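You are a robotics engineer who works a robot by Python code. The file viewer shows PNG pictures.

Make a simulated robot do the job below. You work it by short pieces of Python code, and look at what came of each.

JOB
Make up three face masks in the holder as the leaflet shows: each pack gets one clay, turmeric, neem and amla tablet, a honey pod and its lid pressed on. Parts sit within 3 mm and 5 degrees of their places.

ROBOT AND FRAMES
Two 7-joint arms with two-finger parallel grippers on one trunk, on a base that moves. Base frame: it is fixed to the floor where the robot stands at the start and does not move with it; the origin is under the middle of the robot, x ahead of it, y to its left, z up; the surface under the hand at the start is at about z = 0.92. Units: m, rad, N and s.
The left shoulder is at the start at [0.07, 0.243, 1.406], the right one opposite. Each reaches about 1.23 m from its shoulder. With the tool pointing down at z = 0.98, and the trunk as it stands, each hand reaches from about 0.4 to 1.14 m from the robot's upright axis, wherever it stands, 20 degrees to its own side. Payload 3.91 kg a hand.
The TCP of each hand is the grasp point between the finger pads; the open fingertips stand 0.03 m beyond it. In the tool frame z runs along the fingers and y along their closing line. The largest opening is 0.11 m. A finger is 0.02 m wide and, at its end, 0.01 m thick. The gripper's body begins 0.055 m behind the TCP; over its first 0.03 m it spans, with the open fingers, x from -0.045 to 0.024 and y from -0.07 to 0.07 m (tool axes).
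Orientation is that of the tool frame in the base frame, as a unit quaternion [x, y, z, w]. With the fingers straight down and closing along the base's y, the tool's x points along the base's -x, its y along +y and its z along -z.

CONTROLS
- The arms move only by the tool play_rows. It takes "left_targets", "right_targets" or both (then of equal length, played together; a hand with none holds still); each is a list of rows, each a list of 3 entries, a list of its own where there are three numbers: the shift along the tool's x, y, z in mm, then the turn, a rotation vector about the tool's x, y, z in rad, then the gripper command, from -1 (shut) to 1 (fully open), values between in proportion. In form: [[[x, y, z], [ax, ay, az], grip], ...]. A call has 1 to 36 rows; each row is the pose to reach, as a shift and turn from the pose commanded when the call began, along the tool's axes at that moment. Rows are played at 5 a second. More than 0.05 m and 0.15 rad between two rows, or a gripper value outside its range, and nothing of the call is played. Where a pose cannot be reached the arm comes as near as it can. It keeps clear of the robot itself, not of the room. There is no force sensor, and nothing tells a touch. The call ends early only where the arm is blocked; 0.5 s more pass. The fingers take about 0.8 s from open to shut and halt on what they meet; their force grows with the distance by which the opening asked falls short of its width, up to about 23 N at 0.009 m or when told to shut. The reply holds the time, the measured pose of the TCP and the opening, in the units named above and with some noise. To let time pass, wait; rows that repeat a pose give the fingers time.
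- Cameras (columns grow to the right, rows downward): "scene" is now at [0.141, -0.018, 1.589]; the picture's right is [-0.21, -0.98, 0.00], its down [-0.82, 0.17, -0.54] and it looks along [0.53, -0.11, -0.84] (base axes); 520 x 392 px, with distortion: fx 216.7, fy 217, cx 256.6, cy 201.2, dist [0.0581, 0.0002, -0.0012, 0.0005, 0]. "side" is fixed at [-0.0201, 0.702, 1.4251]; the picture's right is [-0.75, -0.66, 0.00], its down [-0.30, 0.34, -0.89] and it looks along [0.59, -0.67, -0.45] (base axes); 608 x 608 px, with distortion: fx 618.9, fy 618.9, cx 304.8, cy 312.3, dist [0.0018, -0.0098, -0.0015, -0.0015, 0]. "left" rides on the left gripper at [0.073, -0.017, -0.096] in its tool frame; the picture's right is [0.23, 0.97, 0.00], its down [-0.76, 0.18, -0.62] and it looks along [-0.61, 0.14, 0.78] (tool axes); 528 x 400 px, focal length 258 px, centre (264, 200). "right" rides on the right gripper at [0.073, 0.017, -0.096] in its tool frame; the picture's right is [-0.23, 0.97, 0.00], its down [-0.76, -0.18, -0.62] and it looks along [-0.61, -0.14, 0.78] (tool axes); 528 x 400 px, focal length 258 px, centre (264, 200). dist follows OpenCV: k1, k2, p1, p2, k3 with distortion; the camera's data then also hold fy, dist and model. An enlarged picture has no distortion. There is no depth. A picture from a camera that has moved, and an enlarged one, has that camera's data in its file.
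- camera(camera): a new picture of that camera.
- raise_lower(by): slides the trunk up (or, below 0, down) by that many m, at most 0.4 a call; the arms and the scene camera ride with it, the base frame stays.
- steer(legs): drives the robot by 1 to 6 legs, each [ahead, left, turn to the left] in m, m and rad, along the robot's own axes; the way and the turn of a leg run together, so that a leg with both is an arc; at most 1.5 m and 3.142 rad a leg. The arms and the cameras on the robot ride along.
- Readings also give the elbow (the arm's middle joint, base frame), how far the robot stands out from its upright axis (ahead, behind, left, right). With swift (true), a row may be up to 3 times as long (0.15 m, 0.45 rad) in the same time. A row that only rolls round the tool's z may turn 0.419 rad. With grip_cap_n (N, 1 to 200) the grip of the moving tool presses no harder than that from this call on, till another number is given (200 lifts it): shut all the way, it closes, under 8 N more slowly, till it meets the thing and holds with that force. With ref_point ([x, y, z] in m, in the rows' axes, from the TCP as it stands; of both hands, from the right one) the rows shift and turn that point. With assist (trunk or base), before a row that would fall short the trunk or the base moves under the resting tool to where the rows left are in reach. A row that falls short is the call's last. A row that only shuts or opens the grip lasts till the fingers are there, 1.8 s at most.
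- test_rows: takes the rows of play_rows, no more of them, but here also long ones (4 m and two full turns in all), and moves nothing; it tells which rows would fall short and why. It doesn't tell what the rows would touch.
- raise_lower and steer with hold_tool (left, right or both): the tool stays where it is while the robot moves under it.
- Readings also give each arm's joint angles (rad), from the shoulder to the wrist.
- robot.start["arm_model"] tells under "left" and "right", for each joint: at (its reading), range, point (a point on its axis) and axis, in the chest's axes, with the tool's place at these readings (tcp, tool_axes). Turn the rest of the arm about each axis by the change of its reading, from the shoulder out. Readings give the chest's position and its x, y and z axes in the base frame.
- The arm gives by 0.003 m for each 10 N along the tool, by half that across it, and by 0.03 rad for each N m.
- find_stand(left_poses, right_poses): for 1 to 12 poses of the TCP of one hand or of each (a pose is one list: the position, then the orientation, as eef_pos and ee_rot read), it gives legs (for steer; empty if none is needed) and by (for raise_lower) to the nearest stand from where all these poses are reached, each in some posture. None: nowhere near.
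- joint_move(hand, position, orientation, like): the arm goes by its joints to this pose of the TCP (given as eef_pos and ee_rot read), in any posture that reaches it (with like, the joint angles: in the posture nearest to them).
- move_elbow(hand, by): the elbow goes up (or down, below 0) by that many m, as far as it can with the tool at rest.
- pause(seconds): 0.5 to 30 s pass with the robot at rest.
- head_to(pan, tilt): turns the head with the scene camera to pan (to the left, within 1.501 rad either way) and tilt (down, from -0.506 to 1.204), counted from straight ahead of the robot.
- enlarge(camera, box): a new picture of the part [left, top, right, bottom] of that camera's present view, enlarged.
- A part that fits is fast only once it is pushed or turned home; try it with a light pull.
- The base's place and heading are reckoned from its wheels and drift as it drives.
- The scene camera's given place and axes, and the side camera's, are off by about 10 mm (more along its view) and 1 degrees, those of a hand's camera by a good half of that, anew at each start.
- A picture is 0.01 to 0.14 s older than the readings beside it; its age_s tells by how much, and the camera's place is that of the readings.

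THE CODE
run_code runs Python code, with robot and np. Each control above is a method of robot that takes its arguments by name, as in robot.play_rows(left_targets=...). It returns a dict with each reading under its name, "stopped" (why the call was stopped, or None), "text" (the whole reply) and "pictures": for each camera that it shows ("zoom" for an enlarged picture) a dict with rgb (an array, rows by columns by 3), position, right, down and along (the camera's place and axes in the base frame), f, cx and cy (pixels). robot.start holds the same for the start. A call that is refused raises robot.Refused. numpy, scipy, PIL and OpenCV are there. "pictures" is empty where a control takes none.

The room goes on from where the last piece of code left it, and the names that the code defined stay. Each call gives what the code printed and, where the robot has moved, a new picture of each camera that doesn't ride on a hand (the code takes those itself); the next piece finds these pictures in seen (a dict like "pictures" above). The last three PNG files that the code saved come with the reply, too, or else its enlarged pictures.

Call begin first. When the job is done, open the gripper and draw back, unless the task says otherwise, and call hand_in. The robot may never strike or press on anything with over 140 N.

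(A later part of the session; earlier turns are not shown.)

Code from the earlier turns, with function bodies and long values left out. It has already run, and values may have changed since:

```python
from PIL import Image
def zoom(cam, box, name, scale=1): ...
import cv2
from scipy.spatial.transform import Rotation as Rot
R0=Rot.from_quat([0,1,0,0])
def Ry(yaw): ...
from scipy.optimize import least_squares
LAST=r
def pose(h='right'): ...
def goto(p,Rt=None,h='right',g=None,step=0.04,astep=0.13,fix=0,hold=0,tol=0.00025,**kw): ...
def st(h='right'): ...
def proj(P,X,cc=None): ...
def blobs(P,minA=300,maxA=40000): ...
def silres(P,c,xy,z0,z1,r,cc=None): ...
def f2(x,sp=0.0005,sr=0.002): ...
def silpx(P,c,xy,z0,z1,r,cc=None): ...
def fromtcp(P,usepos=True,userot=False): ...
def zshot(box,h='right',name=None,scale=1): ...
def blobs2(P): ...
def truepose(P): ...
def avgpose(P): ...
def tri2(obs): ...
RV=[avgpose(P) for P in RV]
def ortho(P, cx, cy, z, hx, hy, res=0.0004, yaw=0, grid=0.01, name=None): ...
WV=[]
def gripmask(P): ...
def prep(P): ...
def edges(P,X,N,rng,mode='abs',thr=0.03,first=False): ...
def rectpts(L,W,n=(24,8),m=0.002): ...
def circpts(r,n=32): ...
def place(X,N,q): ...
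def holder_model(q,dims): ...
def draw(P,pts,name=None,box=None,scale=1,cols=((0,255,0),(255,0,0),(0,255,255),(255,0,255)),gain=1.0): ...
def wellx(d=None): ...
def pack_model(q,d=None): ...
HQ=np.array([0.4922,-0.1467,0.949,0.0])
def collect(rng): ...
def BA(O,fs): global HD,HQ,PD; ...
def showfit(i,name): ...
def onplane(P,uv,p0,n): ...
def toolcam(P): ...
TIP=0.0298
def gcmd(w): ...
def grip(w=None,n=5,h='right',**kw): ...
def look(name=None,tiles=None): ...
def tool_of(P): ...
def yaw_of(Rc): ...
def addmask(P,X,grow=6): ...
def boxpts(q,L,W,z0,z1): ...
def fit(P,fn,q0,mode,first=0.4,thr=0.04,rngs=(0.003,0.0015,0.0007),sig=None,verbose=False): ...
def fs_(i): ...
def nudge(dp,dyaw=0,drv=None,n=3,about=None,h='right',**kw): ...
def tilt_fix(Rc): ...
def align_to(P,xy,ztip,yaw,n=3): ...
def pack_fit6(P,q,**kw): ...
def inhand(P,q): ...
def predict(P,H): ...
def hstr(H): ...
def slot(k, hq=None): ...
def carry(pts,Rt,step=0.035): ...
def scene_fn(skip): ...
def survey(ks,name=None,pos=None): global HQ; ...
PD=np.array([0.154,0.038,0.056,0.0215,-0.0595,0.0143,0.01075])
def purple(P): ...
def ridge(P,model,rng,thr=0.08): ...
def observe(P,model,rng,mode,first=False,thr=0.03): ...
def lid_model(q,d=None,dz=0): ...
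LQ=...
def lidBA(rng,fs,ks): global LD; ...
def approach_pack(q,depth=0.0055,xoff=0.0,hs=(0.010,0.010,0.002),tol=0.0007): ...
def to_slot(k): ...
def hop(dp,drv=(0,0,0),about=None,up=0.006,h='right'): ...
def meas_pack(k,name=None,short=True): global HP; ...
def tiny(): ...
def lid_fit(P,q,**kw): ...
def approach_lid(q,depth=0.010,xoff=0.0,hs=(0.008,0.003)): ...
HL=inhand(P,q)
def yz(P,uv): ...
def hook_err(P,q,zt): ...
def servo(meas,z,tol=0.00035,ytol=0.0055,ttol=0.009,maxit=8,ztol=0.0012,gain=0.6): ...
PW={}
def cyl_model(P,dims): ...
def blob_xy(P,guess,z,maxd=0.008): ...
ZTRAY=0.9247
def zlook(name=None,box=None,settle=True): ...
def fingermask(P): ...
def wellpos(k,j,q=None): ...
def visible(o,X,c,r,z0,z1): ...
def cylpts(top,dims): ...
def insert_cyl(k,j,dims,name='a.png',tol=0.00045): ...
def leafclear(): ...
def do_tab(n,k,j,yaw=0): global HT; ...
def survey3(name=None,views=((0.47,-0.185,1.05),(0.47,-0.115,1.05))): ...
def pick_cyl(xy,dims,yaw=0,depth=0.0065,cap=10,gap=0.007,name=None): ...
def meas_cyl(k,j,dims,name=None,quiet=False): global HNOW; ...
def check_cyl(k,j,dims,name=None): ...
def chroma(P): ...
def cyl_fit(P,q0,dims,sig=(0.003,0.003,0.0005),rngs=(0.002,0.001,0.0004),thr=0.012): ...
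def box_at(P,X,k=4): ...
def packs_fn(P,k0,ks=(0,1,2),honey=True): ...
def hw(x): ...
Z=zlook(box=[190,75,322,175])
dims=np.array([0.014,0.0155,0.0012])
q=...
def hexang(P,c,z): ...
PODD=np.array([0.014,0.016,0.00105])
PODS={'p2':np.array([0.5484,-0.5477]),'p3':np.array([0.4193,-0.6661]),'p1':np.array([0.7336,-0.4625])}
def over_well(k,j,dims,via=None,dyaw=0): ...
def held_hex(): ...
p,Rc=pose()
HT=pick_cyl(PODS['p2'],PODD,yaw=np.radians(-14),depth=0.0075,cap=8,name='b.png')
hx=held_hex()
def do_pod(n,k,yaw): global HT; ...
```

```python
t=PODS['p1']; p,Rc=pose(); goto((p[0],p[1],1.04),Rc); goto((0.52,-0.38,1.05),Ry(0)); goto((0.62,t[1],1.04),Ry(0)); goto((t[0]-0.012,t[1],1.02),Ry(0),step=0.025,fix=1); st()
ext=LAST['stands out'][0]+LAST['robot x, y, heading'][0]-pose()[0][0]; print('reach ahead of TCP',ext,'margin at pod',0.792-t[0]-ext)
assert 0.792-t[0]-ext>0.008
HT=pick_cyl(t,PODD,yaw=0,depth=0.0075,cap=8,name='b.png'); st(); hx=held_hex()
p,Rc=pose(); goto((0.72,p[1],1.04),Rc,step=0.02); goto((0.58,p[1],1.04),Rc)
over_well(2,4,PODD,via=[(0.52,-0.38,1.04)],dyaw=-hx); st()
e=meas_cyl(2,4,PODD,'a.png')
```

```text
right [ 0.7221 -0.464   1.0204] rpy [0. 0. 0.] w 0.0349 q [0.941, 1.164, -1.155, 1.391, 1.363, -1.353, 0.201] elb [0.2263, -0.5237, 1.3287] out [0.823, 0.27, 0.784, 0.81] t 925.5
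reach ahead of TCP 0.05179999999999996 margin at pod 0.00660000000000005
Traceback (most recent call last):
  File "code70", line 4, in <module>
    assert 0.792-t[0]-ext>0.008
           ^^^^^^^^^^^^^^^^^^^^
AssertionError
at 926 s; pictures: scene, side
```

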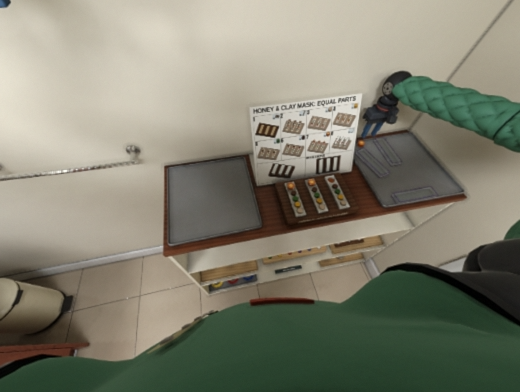

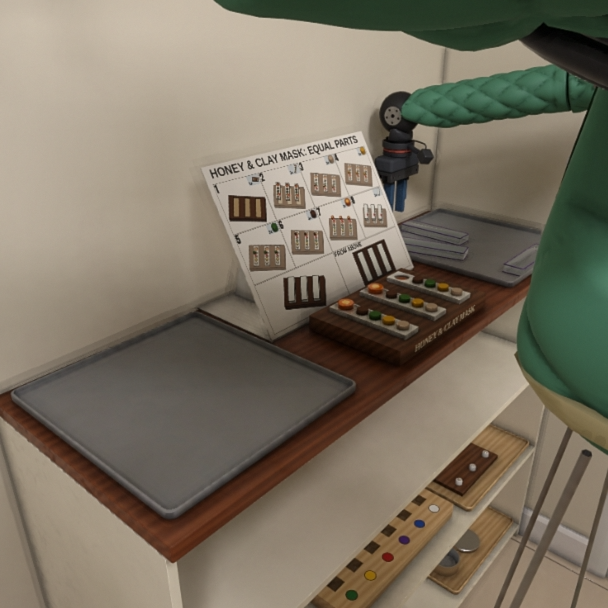

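```python
def pick_cyl(xy,dims,yaw=0,depth=0.0065,cap=10,gap=0.007,name=None,back=0.0):
    r,h,c=dims; top=ZTRAY+h; B=np.array([back,0])
    grip(2*r+gap,n=3)
    goto((xy[0]-back*2,xy[1],top+TIP+0.012),Ry(yaw),step=0.015)
    q=np.r_[xy,top]
    for k,zt in enumerate((0.003,-depth,-depth,-depth,-depth)):
        Z=zlook()
        if k==0: q[:2]=blob_xy(Z,q[:2],top-h/2,0.005)
        q,i=cyl_fit(fingermask(Z),q,dims,sig=(0.003,0.003,0.001))
        d,rv,tip=align_to(Z,q[:2]-B,q[2]+zt,yaw); print('  pick',q.round(4),fs_(i),(d*1000).round(1),np.degrees(rv).round(2),'ahead',LAST['stands out'][0]+LAST['robot x, y, heading'][0])
        if name: draw(Z,[i['uv'],i['m']],name,scale=2,gain=1.5)
        assert i['inl']>30 and abs(q[2]-top)<0.003
        if k==4 or (k>=2 and abs(d[2])<0.0008 and abs(d[0])<0.0012 and abs(d[1])<0.0015): break
        nudge(d*([1,1,1] if k==0 else [0.6,0.6,1 if k==1 else 0.7]),drv=rv*(1 if np.linalg.norm(rv)>0.012 else 0),about=tip,n=3)
    p,Rc=tool_of(Z); Hpre=Rc.inv().apply(q-p); Hpre[1]=0.0002
    w=grip(None,n=6,grip_cap_n=cap)
    assert abs(w-(2*r-0.001))<0.002,w
    nudge([-back,0,0.02],n=4)
    Z=zlook(); p,Rc=tool_of(Z)
    q,i=cyl_fit(fingermask(Z),p+Rc.apply(Hpre),dims,sig=(0.001,0.0005,0.0002),rngs=(0.001,0.0004)); H=Rc.inv().apply(q-p)
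    print('  held w',w,(Hpre*1000).round(2),(H*1000).round(2),fs_(i))
    if name: draw(Z,[i['uv'],i['m']],name,scale=2,gain=1.5)
    assert i['inl']>25
    return H
ZBOX=[190,102,322,202]
HT=pick_cyl(t,PODD,yaw=0,depth=0.0075,cap=8,name='b.png',back=0.004); st(); hx=held_hex()
p,Rc=pose(); goto((0.71,p[1],1.04),Rc,step=0.02); goto((0.58,p[1],1.04),Rc)
over_well(2,4,PODD,via=[(0.52,-0.38,1.04)],dyaw=-hx); st()
e=meas_cyl(2,4,PODD,'a.png')
```

```text
pick [ 0.7325 -0.4624  0.941 ] n97 inl95 med0.11 [  1.8   0.  -10. ] [ 0.02 -0.02  0.01] ahead 0.7788999999999999
  pick [ 0.7318 -0.4617  0.9406] n97 inl96 med0.11 [  0.5   0.2 -11.2] [-0.02 -0.01 -0.03] ahead 0.7808999999999999
  pick [ 0.7321 -0.4626  0.9417] n99 inl98 med0.16 [ 0.5 -0.4 -0.2] [ 0.02  0.03 -0.02] ahead 0.7808999999999999
  held w 0.027 [-4.51  0.2  22.54] [-4.84  0.19 22.16] n63 inl62 med0.30
right [ 0.723  -0.463   0.9824] rpy [-0.11  0.11 -0.  ] w 0.027 q [0.935, 1.14, -1.196, 1.354, 1.358, -1.307, 0.194] elb [0.2354, -0.5163, 1.3191] out [0.826, 0.27, 0.783, 0.805] t 935.0
  hexagon in hand 26.6 area 154.46
right [ 0.5423 -0.2304  1.0043] rpy [  0.33   0.08 -27.29] w 0.027 q [0.817, 1.269, -1.237, 2.046, 1.196, -1.316, 1.264] elb [0.1695, -0.5455, 1.3347] out [0.659, 0.27, 0.784, 0.839] t 943.4
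  t944 err [-0.19  0.5   9.62] wide [-0.2   0.38  9.59] | inl 53 99/100 31/31 | slip [ 0.09  0.04 -0.15]
at 944 s; pictures: scene, side, b.png, a.png
```

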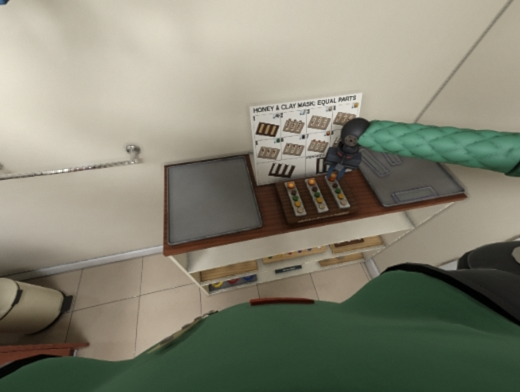

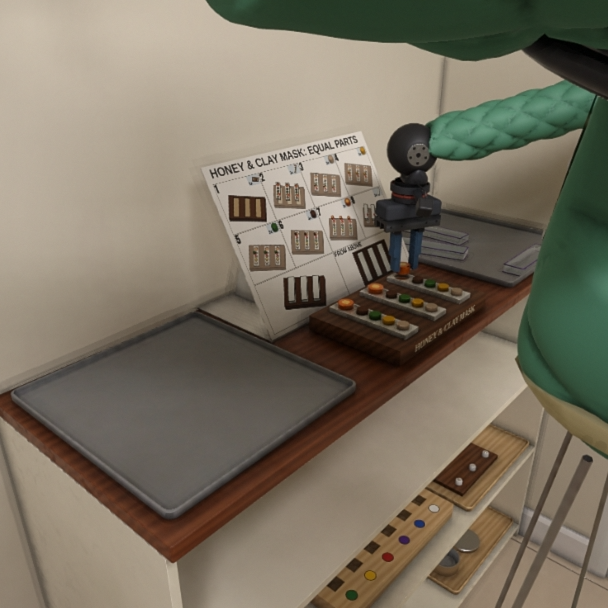

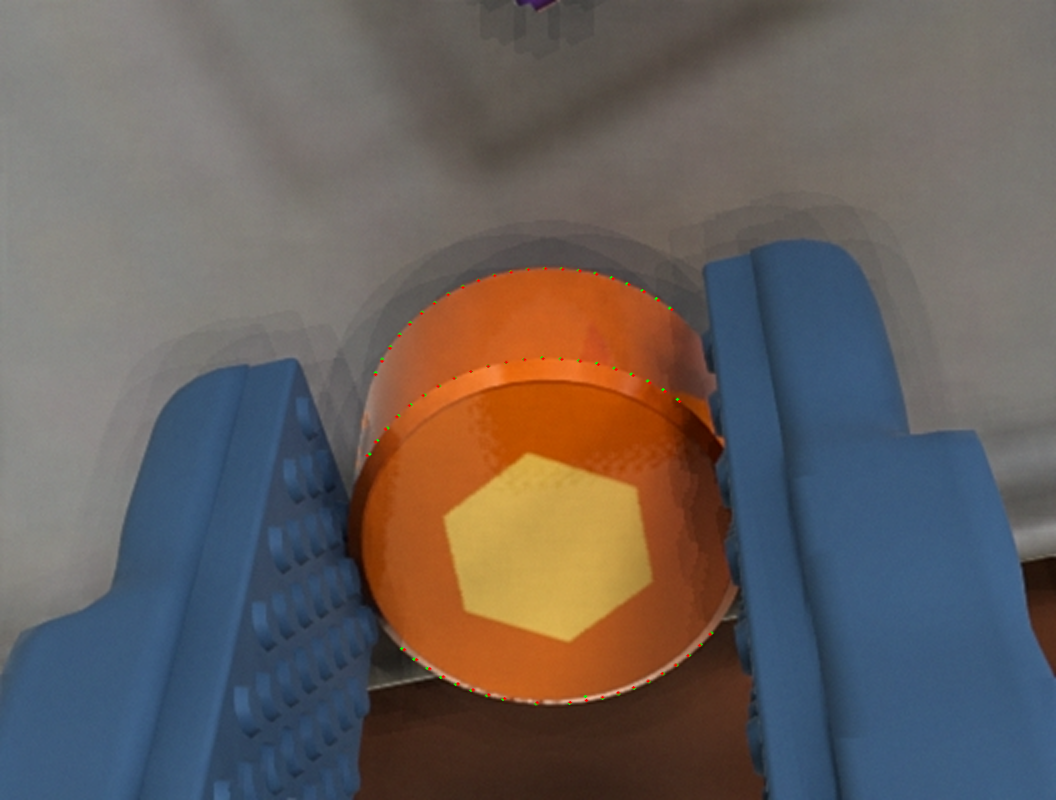

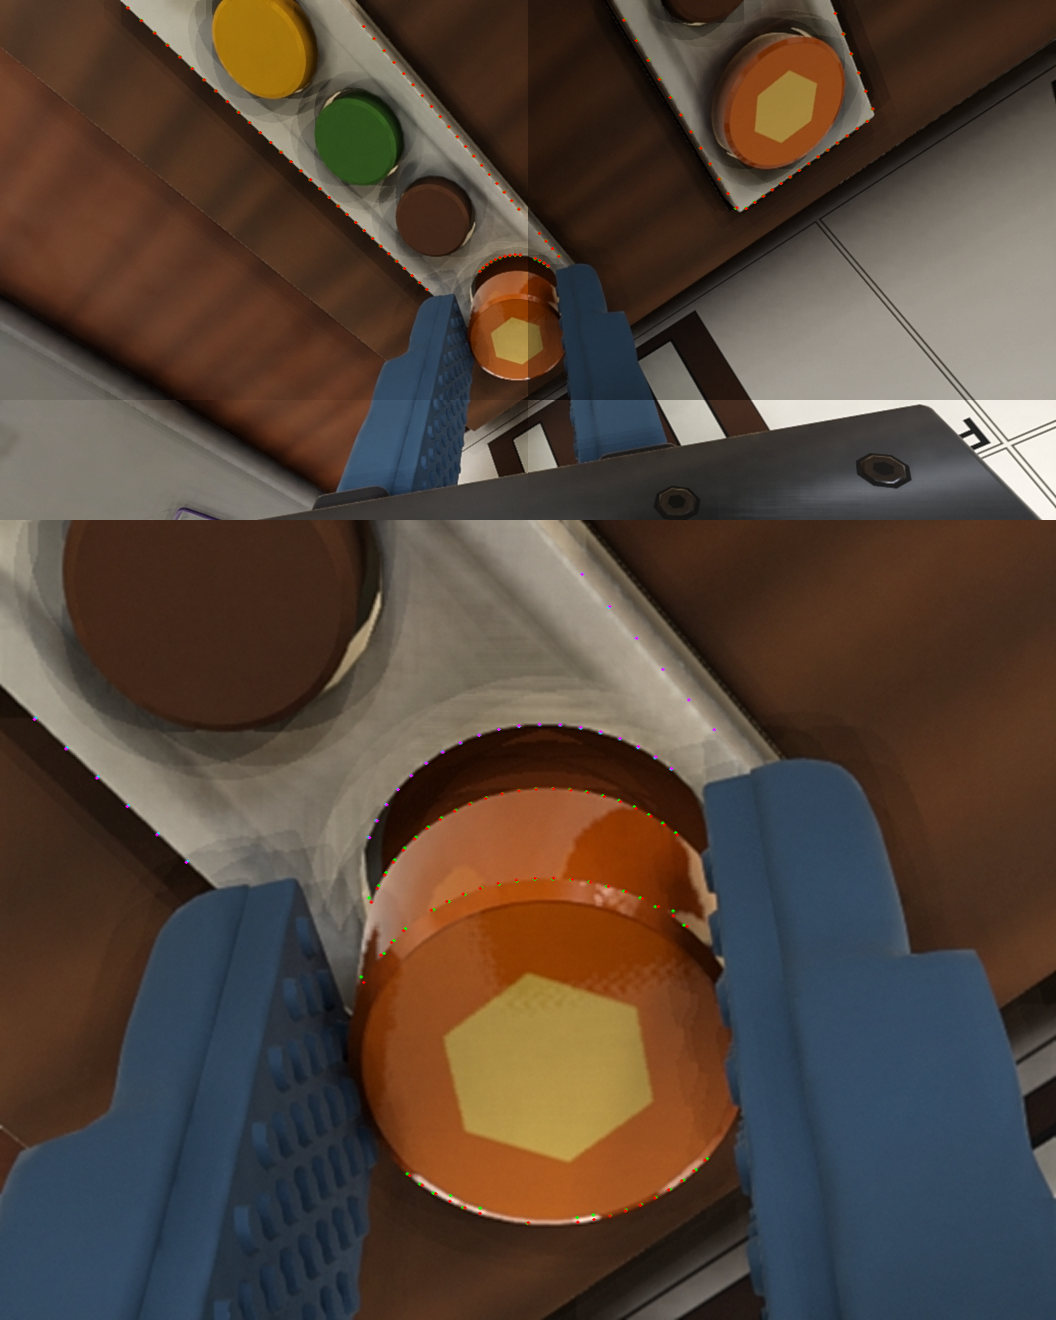

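```python
insert_cyl(2,4,PODD,name='c.png')
Ps=survey3('a.png',views=((0.47,-0.185,1.05),(0.47,-0.115,1.05),(0.45,-0.146,1.06)))
P=Ps[-1]
for k in range(3): print(k,hexang(P,wellpos(k,4)[:2],PW[k][2]+0.009))
goto((0.45,-0.3,1.10),Ry(0))
zoom('side',[325,235,475,385],'c.png',2)
```

```text
t944 err [-0.34  0.52  9.79] wide [-0.34  0.4   9.76] | inl 55 97/100 31/31 | slip [ 0.09  0.04 -0.16]
  t946 err [ 0.02 -0.78  3.28] wide [ 0.09 -0.87  3.24] | inl 63 86/88 24/24 | slip [ 0.11  0.07 -0.23]
  t947 err [ 0.39 -0.26  2.62] wide [ 0.57 -0.34  2.59] | inl 62 80/81 25/25 | slip [ 0.1   0.07 -0.21]
  t949 err [ 0.04 -0.59 -2.89] wide [ 0.15 -0.61 -2.91] | inl 56 76/81 10/10 | slip [ 0.03  0.03 -0.07]
  t950 err [-0.27 -0.9  -7.05] wide [ 0.09 -0.97 -7.07] | inl 40 69/79 16/16 | slip [-0.13  0.06  0.12]
  SEATED 2 4 [-0.19 -0.09  8.98] n42 inl42 med0.19 96/103
pack 0 shift [[0.0, 0.01], [0.57, -0.08], [0.1, 0.0]] vs slot [1.57 0.52] -0.08
pack 1 shift [[-0.17, -0.0], [-0.15, 0.01], [-0.16, 0.04]] vs slot [0.74 0.24] 0.23
pack 2 shift [[0.81, -0.04], [0.14, -0.05], [0.18, -0.11]] vs slot [0.86 0.29] -0.19
0 (np.float64(0.16266019325226466), array([ 0.54791703, -0.05974309]), 160.63)
1 (np.float64(-0.21134831011792699), array([ 0.54771135, -0.1463792 ]), 165.65)
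2 (np.float64(-0.9498989004428182), array([ 0.54702287, -0.23209015]), 163.54)
at 962 s; pictures: scene, side, a.png, c.png
```

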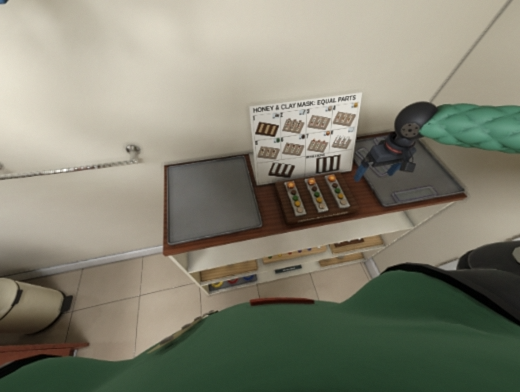

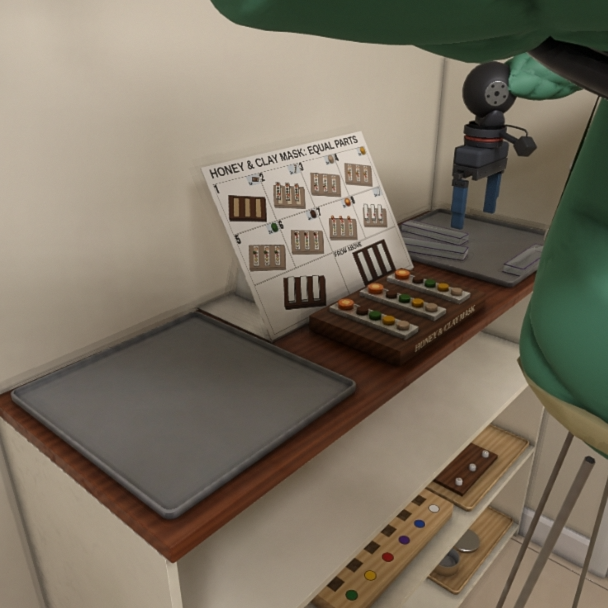

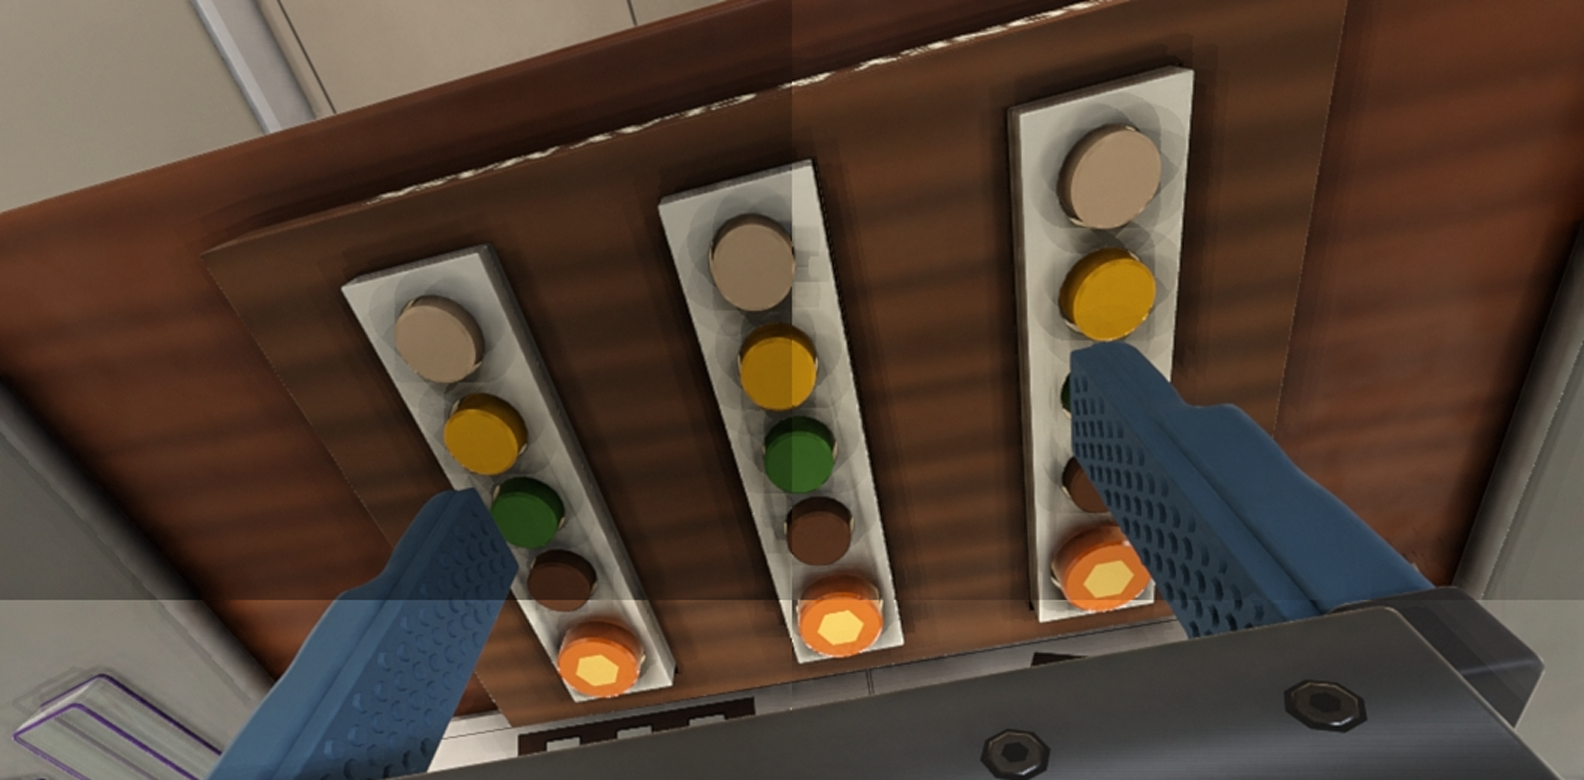

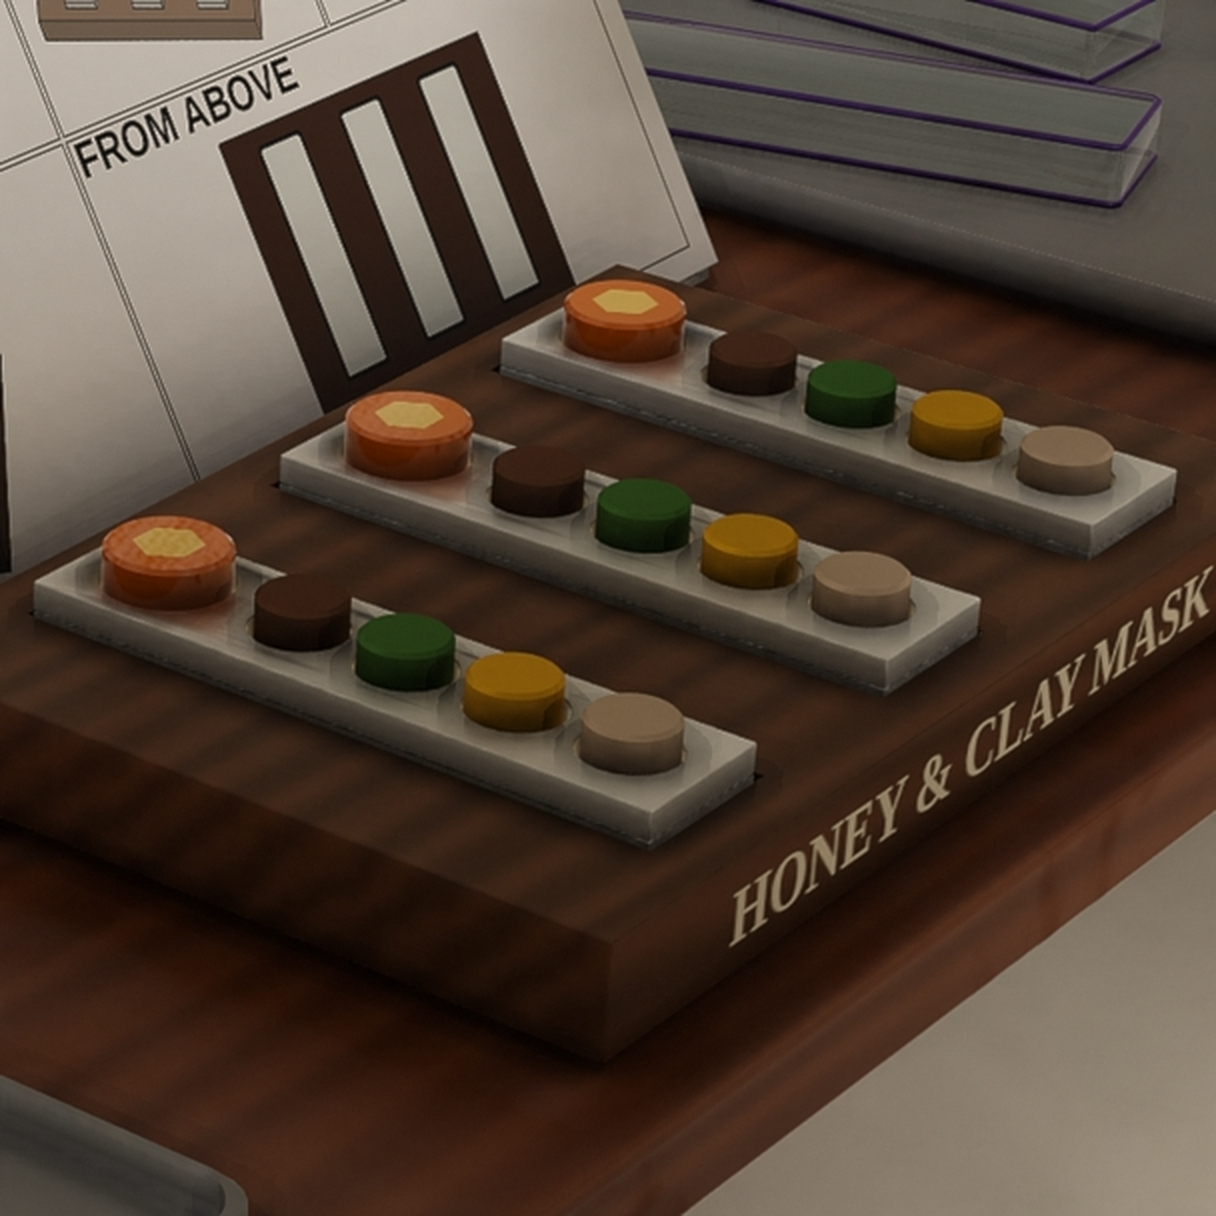

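```python
LD=np.array([0.1576,0.04175])
LW={}  # lids that are on: top rim pose
def survey_joint(views=(((0.492,-0.17,1.07),1.45),((0.492,-0.12,1.07),-1.3),((0.46,-0.146,1.06),0)),name=None):
    p,Rc=pose(); goto((min(p[0],0.52),p[1],max(p[2],1.05)),Rc); grip(0.11,n=3); Ps=[]; O=[]
    items=[('L',k) if k in LW else ('P',k) for k in range(3)]
    get=lambda it:(LW if it[0]=='L' else PW)[it[1]]
    for pos,yw in views:
        goto(pos,Ry(yw)); P=fingermask(look()); Ps.append(P)
        for n,it in enumerate(items):
            fn=lid_model if it[0]=='L' else packs_fn(P,it[1],(it[1],)); mode='ridge' if it[0]=='L' else 'bright'
            q,i=fit(P,fn,get(it),mode,sig=[0.002,0.002,0.001,0.005]+[0.003]*(len(get(it))-4))
            ob=observe(P,fn(q),0.0007,mode,0.4,0.04)
            if len(ob[0])>10: O.append((len(Ps)-1,n,fn)+ob)
    x0=np.concatenate([np.r_[get(it),0,0][:6] for it in items])
    sg=np.concatenate([[0.002,0.002,0.00005,0.01,0.0001,0.0001] if it[0]=='P' else [0.002,0.002,0.003,0.01,0.02,0.02] for it in items])
    def f(x):
        V=x[18:].reshape(-1,6); r=[]
        for v,n,fn,idx,uv,n2 in O:
            e=((proj(dict(Ps[v],dv=V[v]),fn(x[6*n:6*n+6])[0][idx])-uv)*n2).sum(1)/0.5; r.append(np.sign(e)*np.sqrt(np.log1p(e**2)))
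        return np.r_[np.concatenate(r),(V[:,:3]/0.0006).ravel(),(V[:,3:]/0.0015).ravel(),(x[:18]-x0)/sg]
    s=least_squares(f,np.r_[x0,np.zeros(6*len(Ps))],x_scale=0.001,max_nfev=20)
    for n,it in enumerate(items):
        q=s.x[6*n:6*n+6]
        if it[0]=='P': PW[it[1]]=q[:4]
        else: LW[it[1]]=q
        print(it,'vs slot',((q[:3]-slot(it[1])[:3])*1000).round(2),'yaw',np.degrees(q[3]-HQ[3]).round(2),'tilt',np.degrees(q[4:]).round(2),'n',sum(len(o[3]) for o in O if o[1]==n))
    print('median res px',np.median(np.abs(s.fun[:-18-6*len(Ps)]))*0.5)
    for P,v in zip(Ps,s.x[18:].reshape(-1,6)): P['dv']=v
    if name: Image.fromarray(np.vstack([draw(P,[np.concatenate([o[4] for o in O if o[0]==v])],box=(0,0,1056,500),gain=1.2) for v,P in enumerate(Ps)])).save(name)
    return Ps
Ps=survey_joint(name='c.png')
def pick_lid(n,xo=-0.012,flip=0):
    global HL
    q=LQ[n].copy(); q[3]+=flip; u=np.array([np.cos(q[3]),np.sin(q[3])]); xy=q[:2]+xo*u
    p,Rc=pose(); goto((p[0],p[1],1.05),Rc); goto((0.52,-0.40,1.05),Ry(0)); grip(0.052,n=3)
    goto((xy[0],xy[1],1.04),Ry(q[3])); goto((xy[0],xy[1],q[2]+TIP+0.018),Ry(q[3]),step=0.02); st()
    ql,P,i=approach_lid(q,xoff=xo); Hpre=inhand(P,ql)
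    w=grip(None,n=6,grip_cap_n=16); assert abs(w-0.0427)<0.001,w
    nudge([0,0,0.025],n=5)
    P=look(); H0=(Hpre[0]*[1,0,1]+[0,0.0002,0],R0.inv())
    q,i=lid_fit(P,predict(P,H0),sig=[0.002,0.001,0.001,0.01,0.004,0.01]); HL=inhand(P,q); print('held',w,hstr(HL),fs_(i)); assert i['inl']>30
    draw(P,[i['uv'],i['m']],'b.png',box=(200,0,860,500),scale=2,gain=1.3)
pick_lid(2)
```

```text
('P', 0) vs slot [0.84 1.26 8.18] yaw -0.01 tilt [ 0. -0.] n 271
('P', 1) vs slot [0.21 0.82 8.19] yaw 0.29 tilt [0. 0.] n 377
('P', 2) vs slot [0.21 0.57 8.22] yaw -0.14 tilt [-0.  0.] n 271
median res px 0.11208949361838504
right [ 0.6527 -0.5537  0.9886] rpy [ 0.    0.   -0.34] w 0.0524 q [0.833, 1.283, -1.138, 1.375, 1.428, -1.251, 0.077] elb [0.1675, -0.5487, 1.3434] out [0.752, 0.27, 0.783, 0.842] t 990.1
[ 0.6642 -0.5527  0.9422 -0.0055] n79 inl78 med0.05 [-0.5  0.  -8.8] [ 0.01 -0.03 -0.  ]
[ 0.6638 -0.5536  0.9425 -0.0058] n78 inl77 med0.06 [ 1.1 -0.6 -6. ] [ 0.    0.02 -0.01]
[ 0.664  -0.5538  0.9423 -0.0053] n73 inl72 med0.07 [ -0.8  -0.1 -13.4] [-0.02  0.03 -0.01]
left [-1.3 -0.5 -1. ] [ 0.03  0.01 -0.03] n61 inl60 med0.08
held 0.0428 [-10.37   0.32  20.64] rpy [-0.   -0.19  0.04] n42 inl41 med0.05
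at 999 s; pictures: scene, side, c.png, b.png
```

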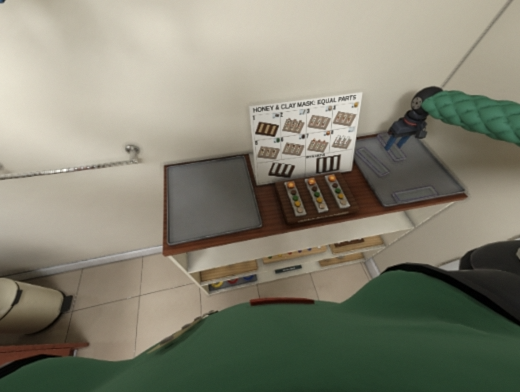

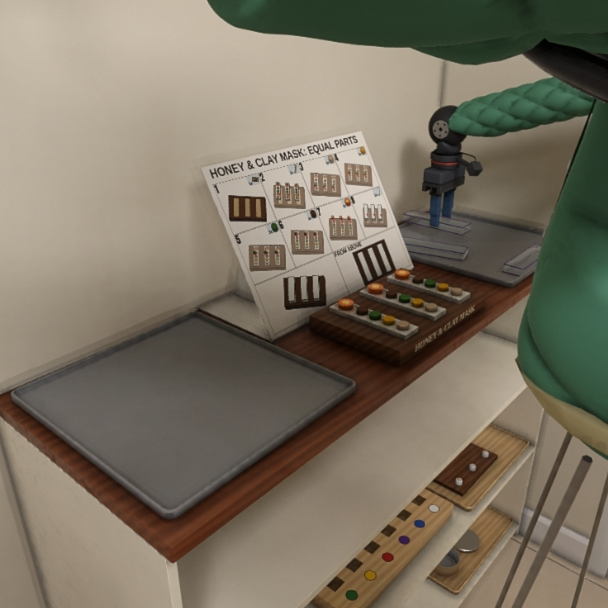

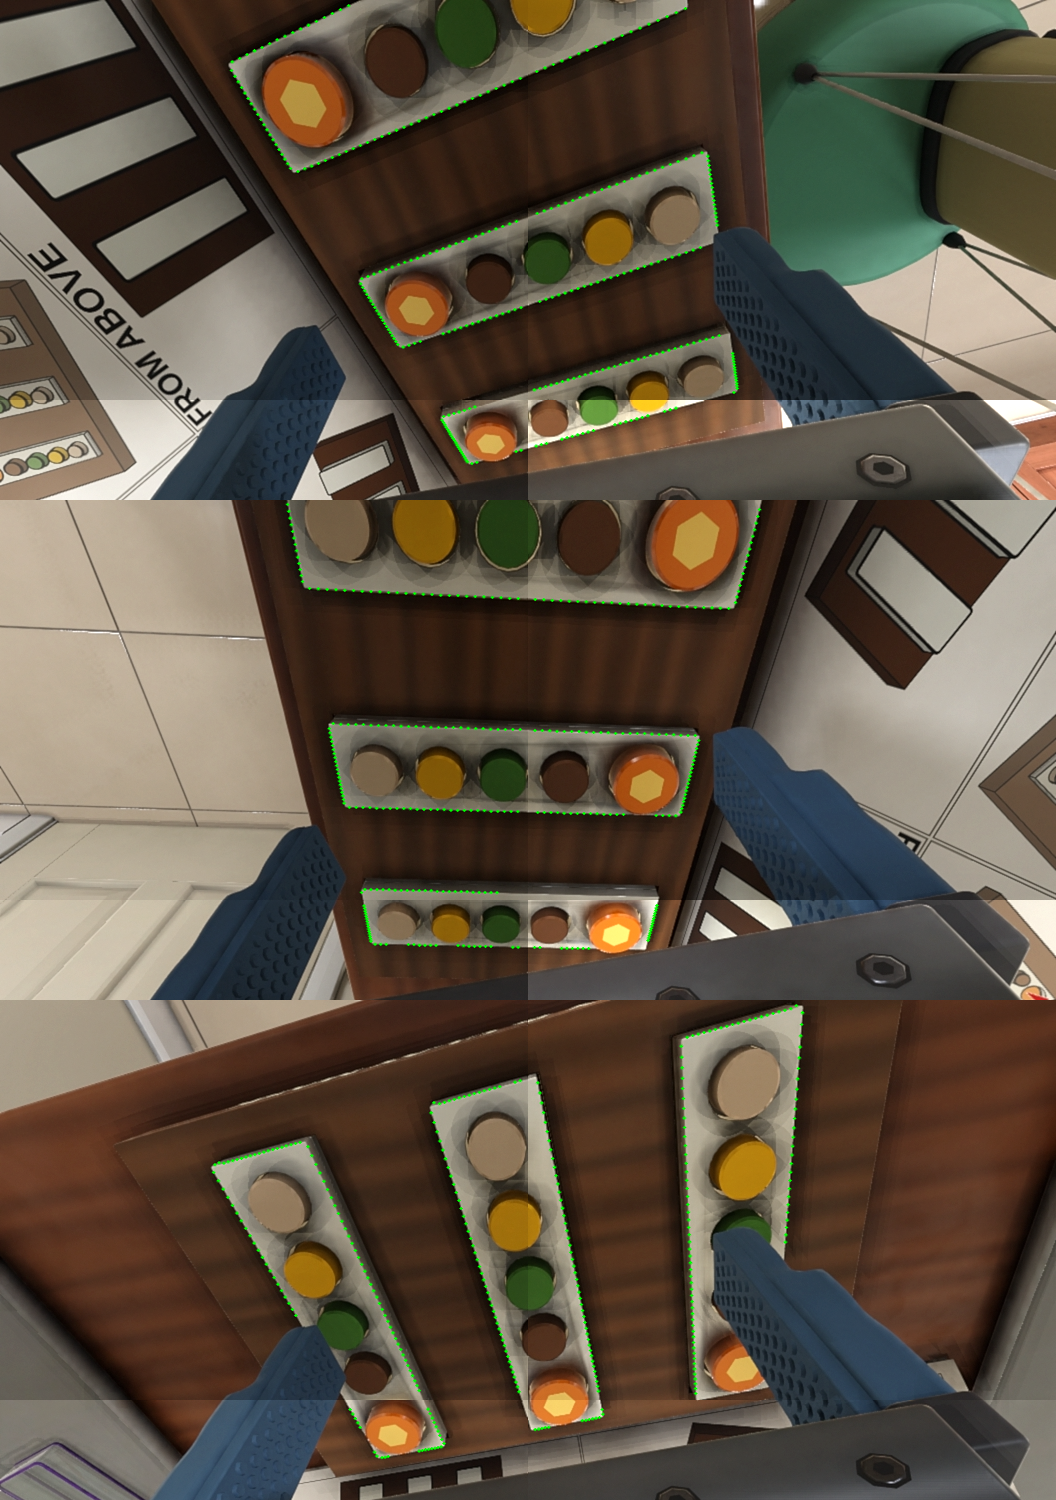

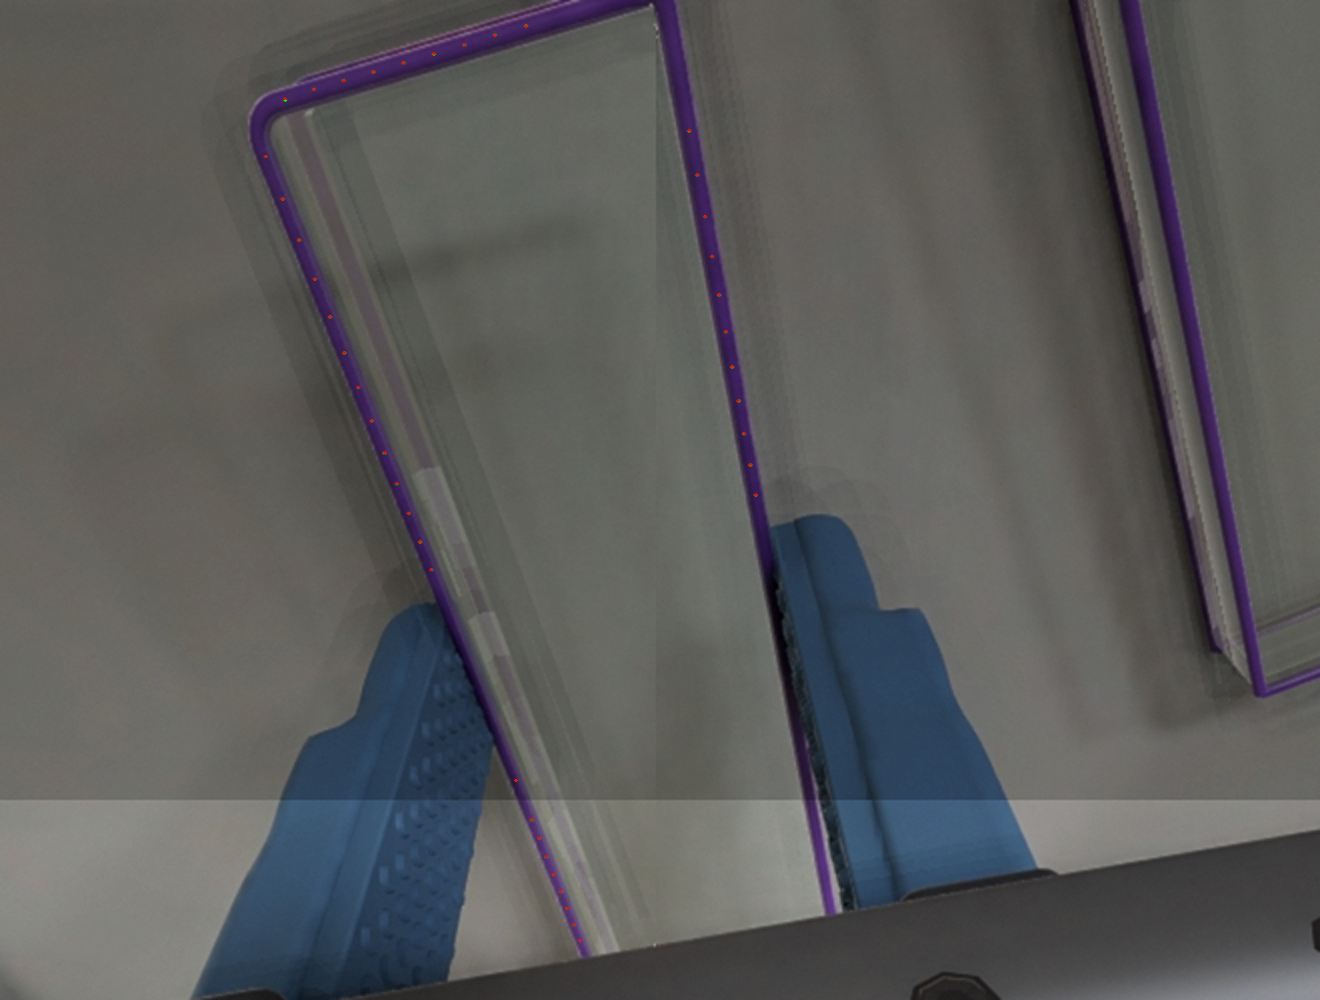

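```python
LH=0.0176
def refs_fit(P,k,mask):
    """pose of pack k, from the other packs or lids"""
    Pm=fingermask(addmask(P,mask,grow=4)); Rm=Rot.from_euler('z',-PW[k][3]); parts=[]
    bare=[j for j in range(3) if j!=k and j not in LW]
    if bare: parts.append((packs_fn(P,k,tuple(bare)),'bright'))
    for j in LW:
        if j==k: continue
        X,N=lid_model(LW[j]); X=Rm.apply(X-PW[k][:3]); N=Rm.apply(N); parts.append(((lambda q,X=X,N=N:place(X,N,q)),'ridge'))
    q0=np.r_[PW[k],0,0]; q=q0.copy(); sig=np.array([0.002,0.002,0.0015,0.005,0.002,0.002])
    for rng in(0.003,0.0015,0.0007):
        O=[(fn,)+observe(Pm,fn(q),rng,mode,0.4,0.04) for fn,mode in parts]; O=[o for o in O if len(o[1])]; fs=max(0.6,rng*700)
        def res(x): return np.concatenate([((proj(P,fn(x)[0][idx])-uv)*n2).sum(1) for fn,idx,uv,n2 in O])
        def f(x):
            e=res(x)/fs; return np.r_[np.sign(e)*np.sqrt(np.log1p(e**2))*fs/0.5,(x-q0)/sig]
        s=least_squares(f,q,x_scale=sig,max_nfev=25); q=s.x
    e=np.abs(res(q)); cov=np.linalg.inv(s.jac.T@s.jac)
    return q,dict(n=len(e),inl=int((e<0.8).sum()),med=np.median(e),uv=np.concatenate([o[2] for o in O]),m=np.concatenate([proj(P,fn(q)[0][idx]) for fn,idx,uv,n2 in O]),sd=np.sqrt(np.diag(cov))[:3])
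def meas_lid(k,name=None):
    P=look(); q0=predict(P,HL)
    q,i=lid_fit(P,q0,sig=[0.001,0.001,0.001,0.01,0.003,0.01],rngs=(0.001,0.0006)); H=inhand(P,q)
    h,j=refs_fit(P,k,boxpts(q0,0.160,0.044,-LH,0.001))
    qq=q0 if np.abs(H[0]-HL[0]).max()<0.0005 and np.abs(q[4:]-q0[4:]).max()<0.008 else q
    bot=place(np.array([[0,0,-LH]]),np.zeros((1,3)),qq)[0][0]
    e=np.r_[bot-h[:3],qq[3]-h[3]]
    print('t%.0f'%LAST['t'],'lid-pack mm',(e[:3]*1000).round(2),'yaw',np.degrees(e[3]).round(2),'tilt',np.degrees(qq[4:]-h[4:]).round(2),'|',i['inl'],'%d/%d'%(j['inl'],j['n']),'sd',(j['sd']*1000).round(2),'| slip',((H[0]-HL[0])*1000).round(2),np.degrees(q[3:]-q0[3:]).round(2),'w',LAST['right_width'])
    if name: draw(P,[i['uv'],i['m'],j['uv'],j['m']],name,box=(0,0,1056,560),scale=1.5,gain=1.3)
    return np.r_[bot,qq[3:]],h,e
def lid_over(k):
    p,Rc=pose(); goto((p[0],p[1],1.06),Rc); Rt=Ry(PW[k][3]); off=Rt.apply(HL[0]*[1,1,0]); xy=PW[k][:2]-off[:2]
    goto((0.49,-0.42,1.06),Rt); goto((xy[0],xy[1],1.05),Rt); goto((xy[0],xy[1],PW[k][2]+0.015+LH+HL[0][2]),Rt,step=0.015,fix=1); st()
lid_over(0); q,h,e=meas_lid(0,'a.png')
zoom('side',[320,265,430,375],'b.png',2)
```

```text
right [ 0.4829 -0.0599  1.01  ] rpy [ 0.   -0.11 -0.23] w 0.0428 q [0.796, 1.072, -1.262, 2.243, 1.047, -1.487, 1.141] elb [0.2359, -0.4976, 1.2602] out [0.659, 0.27, 0.785, 0.786] t 1006.9
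t1007 lid-pack mm [ 0.17 -0.02 15.57] yaw -0.02 tilt [ 0.02 -0.26] | 43 80/80 sd [0.12 0.21 0.42] | slip [-0.2  -0.05 -0.26] [-0.01 -0.    0.2 ] w 0.0428
at 1007 s; pictures: scene, side, a.png, b.png
```

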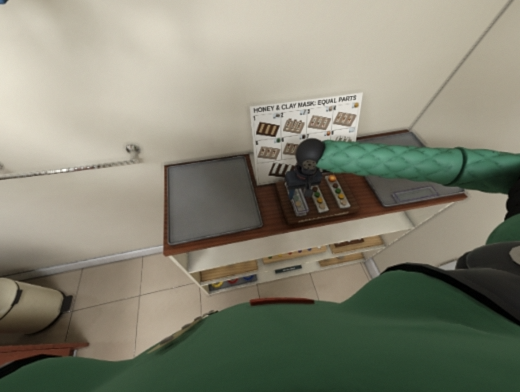

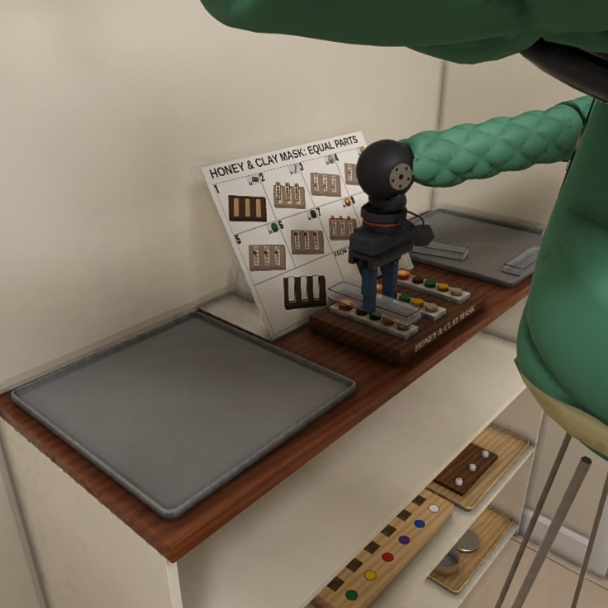

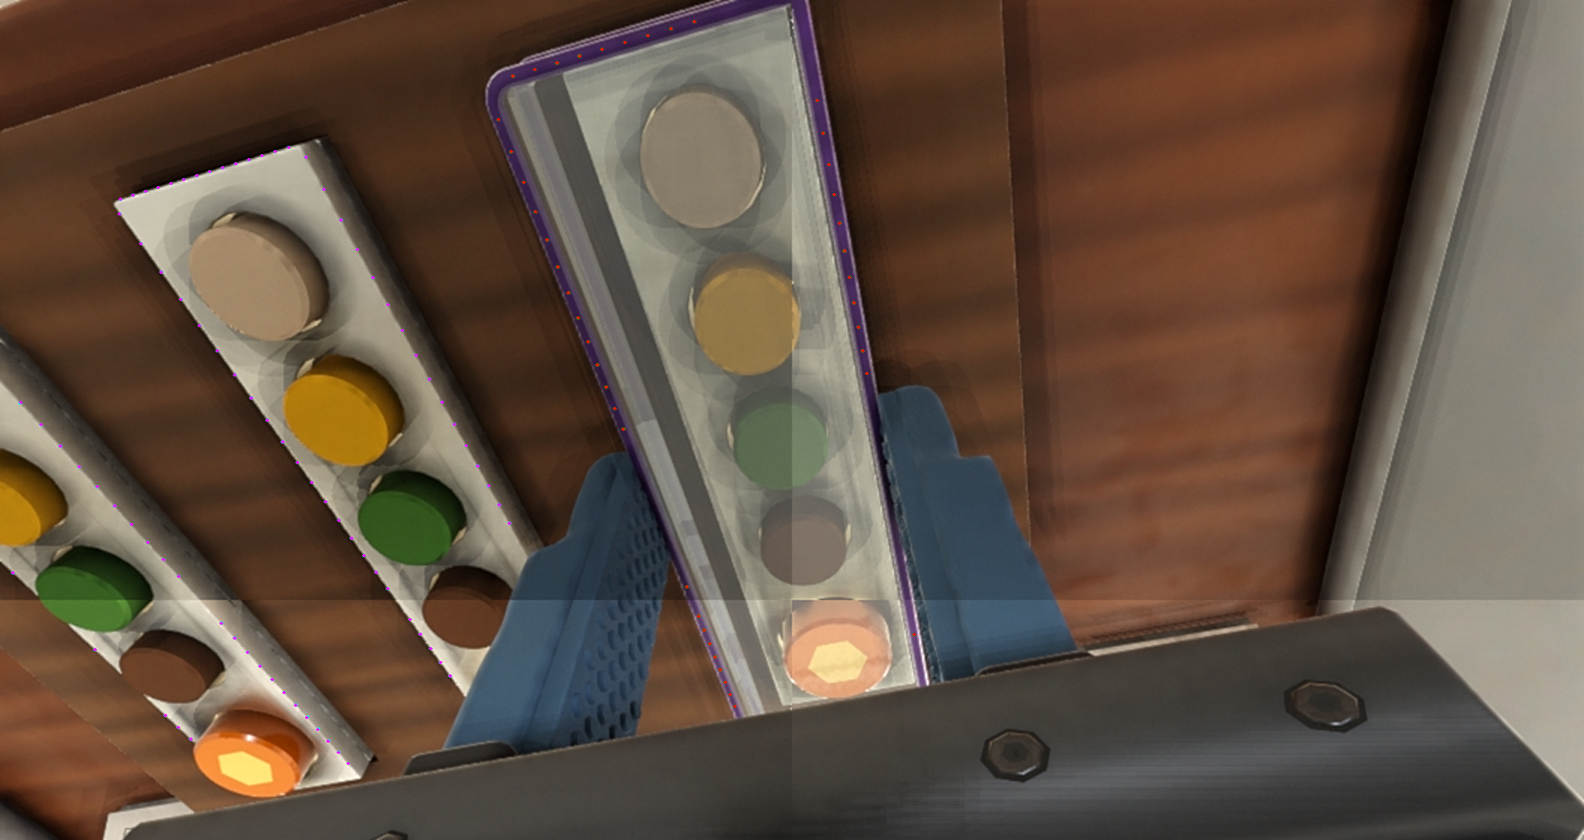

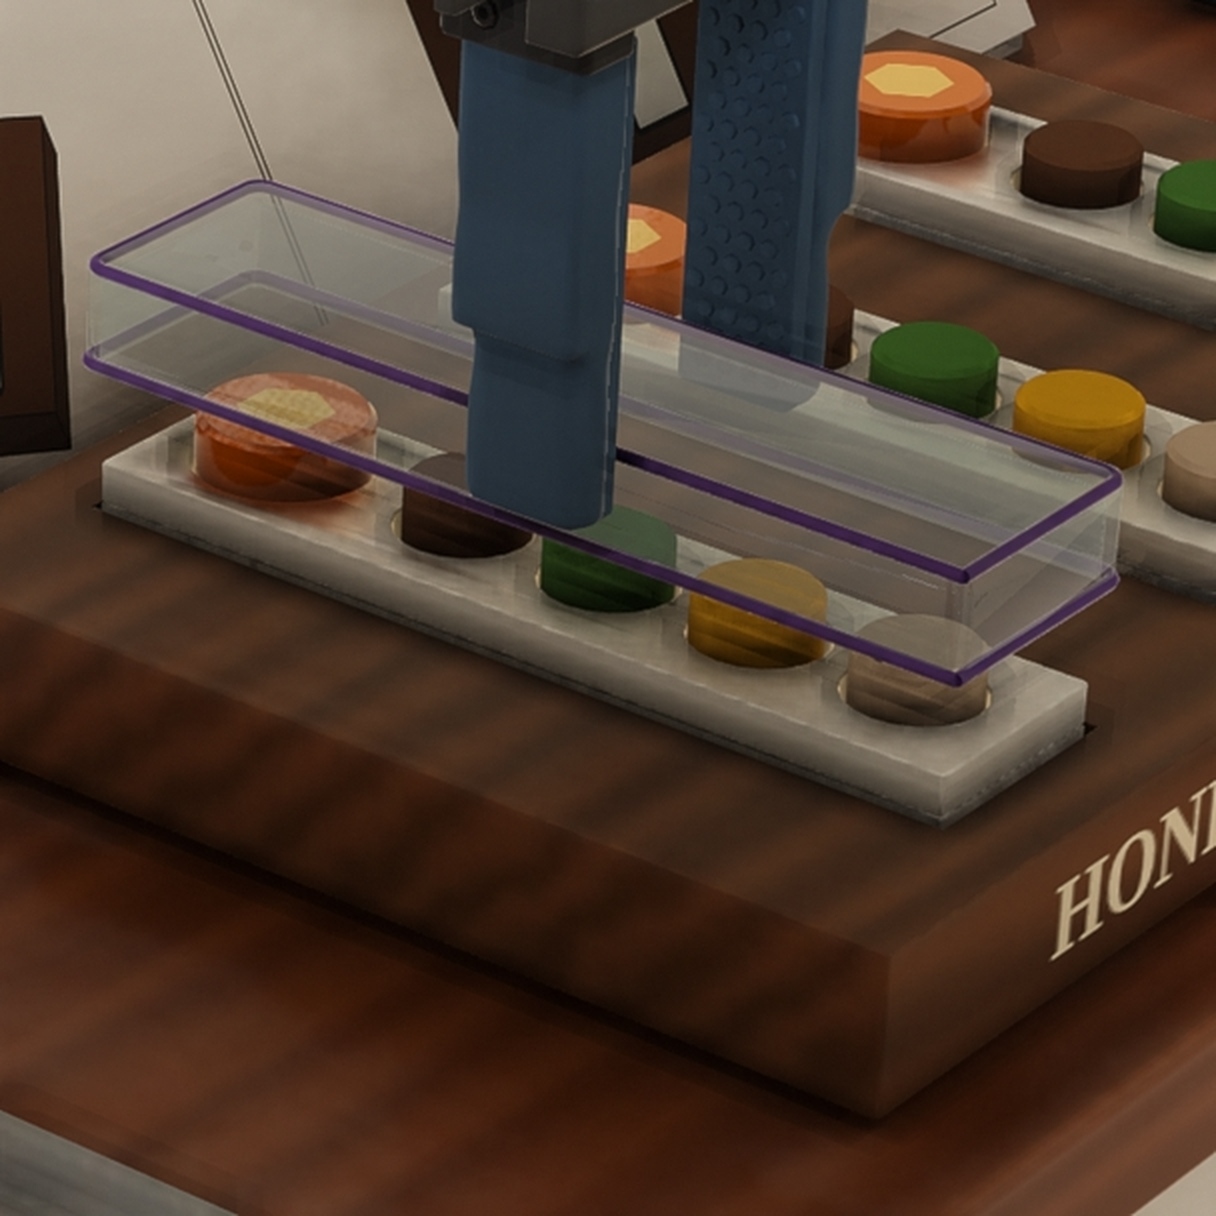

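```python
nudge([0,0,-0.009],n=4); q,h,e=meas_lid(0)
assert e[2]<0.0078
ok,q,h,e=servo(lambda:meas_lid(0,'a.png'),0.002,ztol=0.001); print(ok)
zoom('side',[320,265,430,375],'b.png',2)
```

```text
t1009 lid-pack mm [-0.19  0.35  6.86] yaw -0.06 tilt [ 0.04 -0.22] | 45 77/77 sd [0.12 0.22 0.42] | slip [-0.2  -0.07 -0.25] [-0.04 -0.    0.27] w 0.0428
t1010 lid-pack mm [-0.2   0.38  6.93] yaw -0.05 tilt [ 0.04 -0.22] | 45 77/77 sd [0.12 0.22 0.42] | slip [-0.2  -0.07 -0.26] [-0.04 -0.    0.28] w 0.0428
t1011 lid-pack mm [ 0.34 -0.82  2.32] yaw -0.05 tilt [ 0.01 -0.2 ] | 43 70/70 sd [0.12 0.22 0.41] | slip [-0.18 -0.05 -0.3 ] [-0.02 -0.    0.24] w 0.0428
t1013 lid-pack mm [0.09 0.03 1.97] yaw -0.05 tilt [ 0.04 -0.23] | 45 70/70 sd [0.12 0.22 0.42] | slip [-0.18 -0.06 -0.28] [-0.04 -0.    0.28] w 0.0428
True
at 1013 s; pictures: scene, side, a.png, b.png
```

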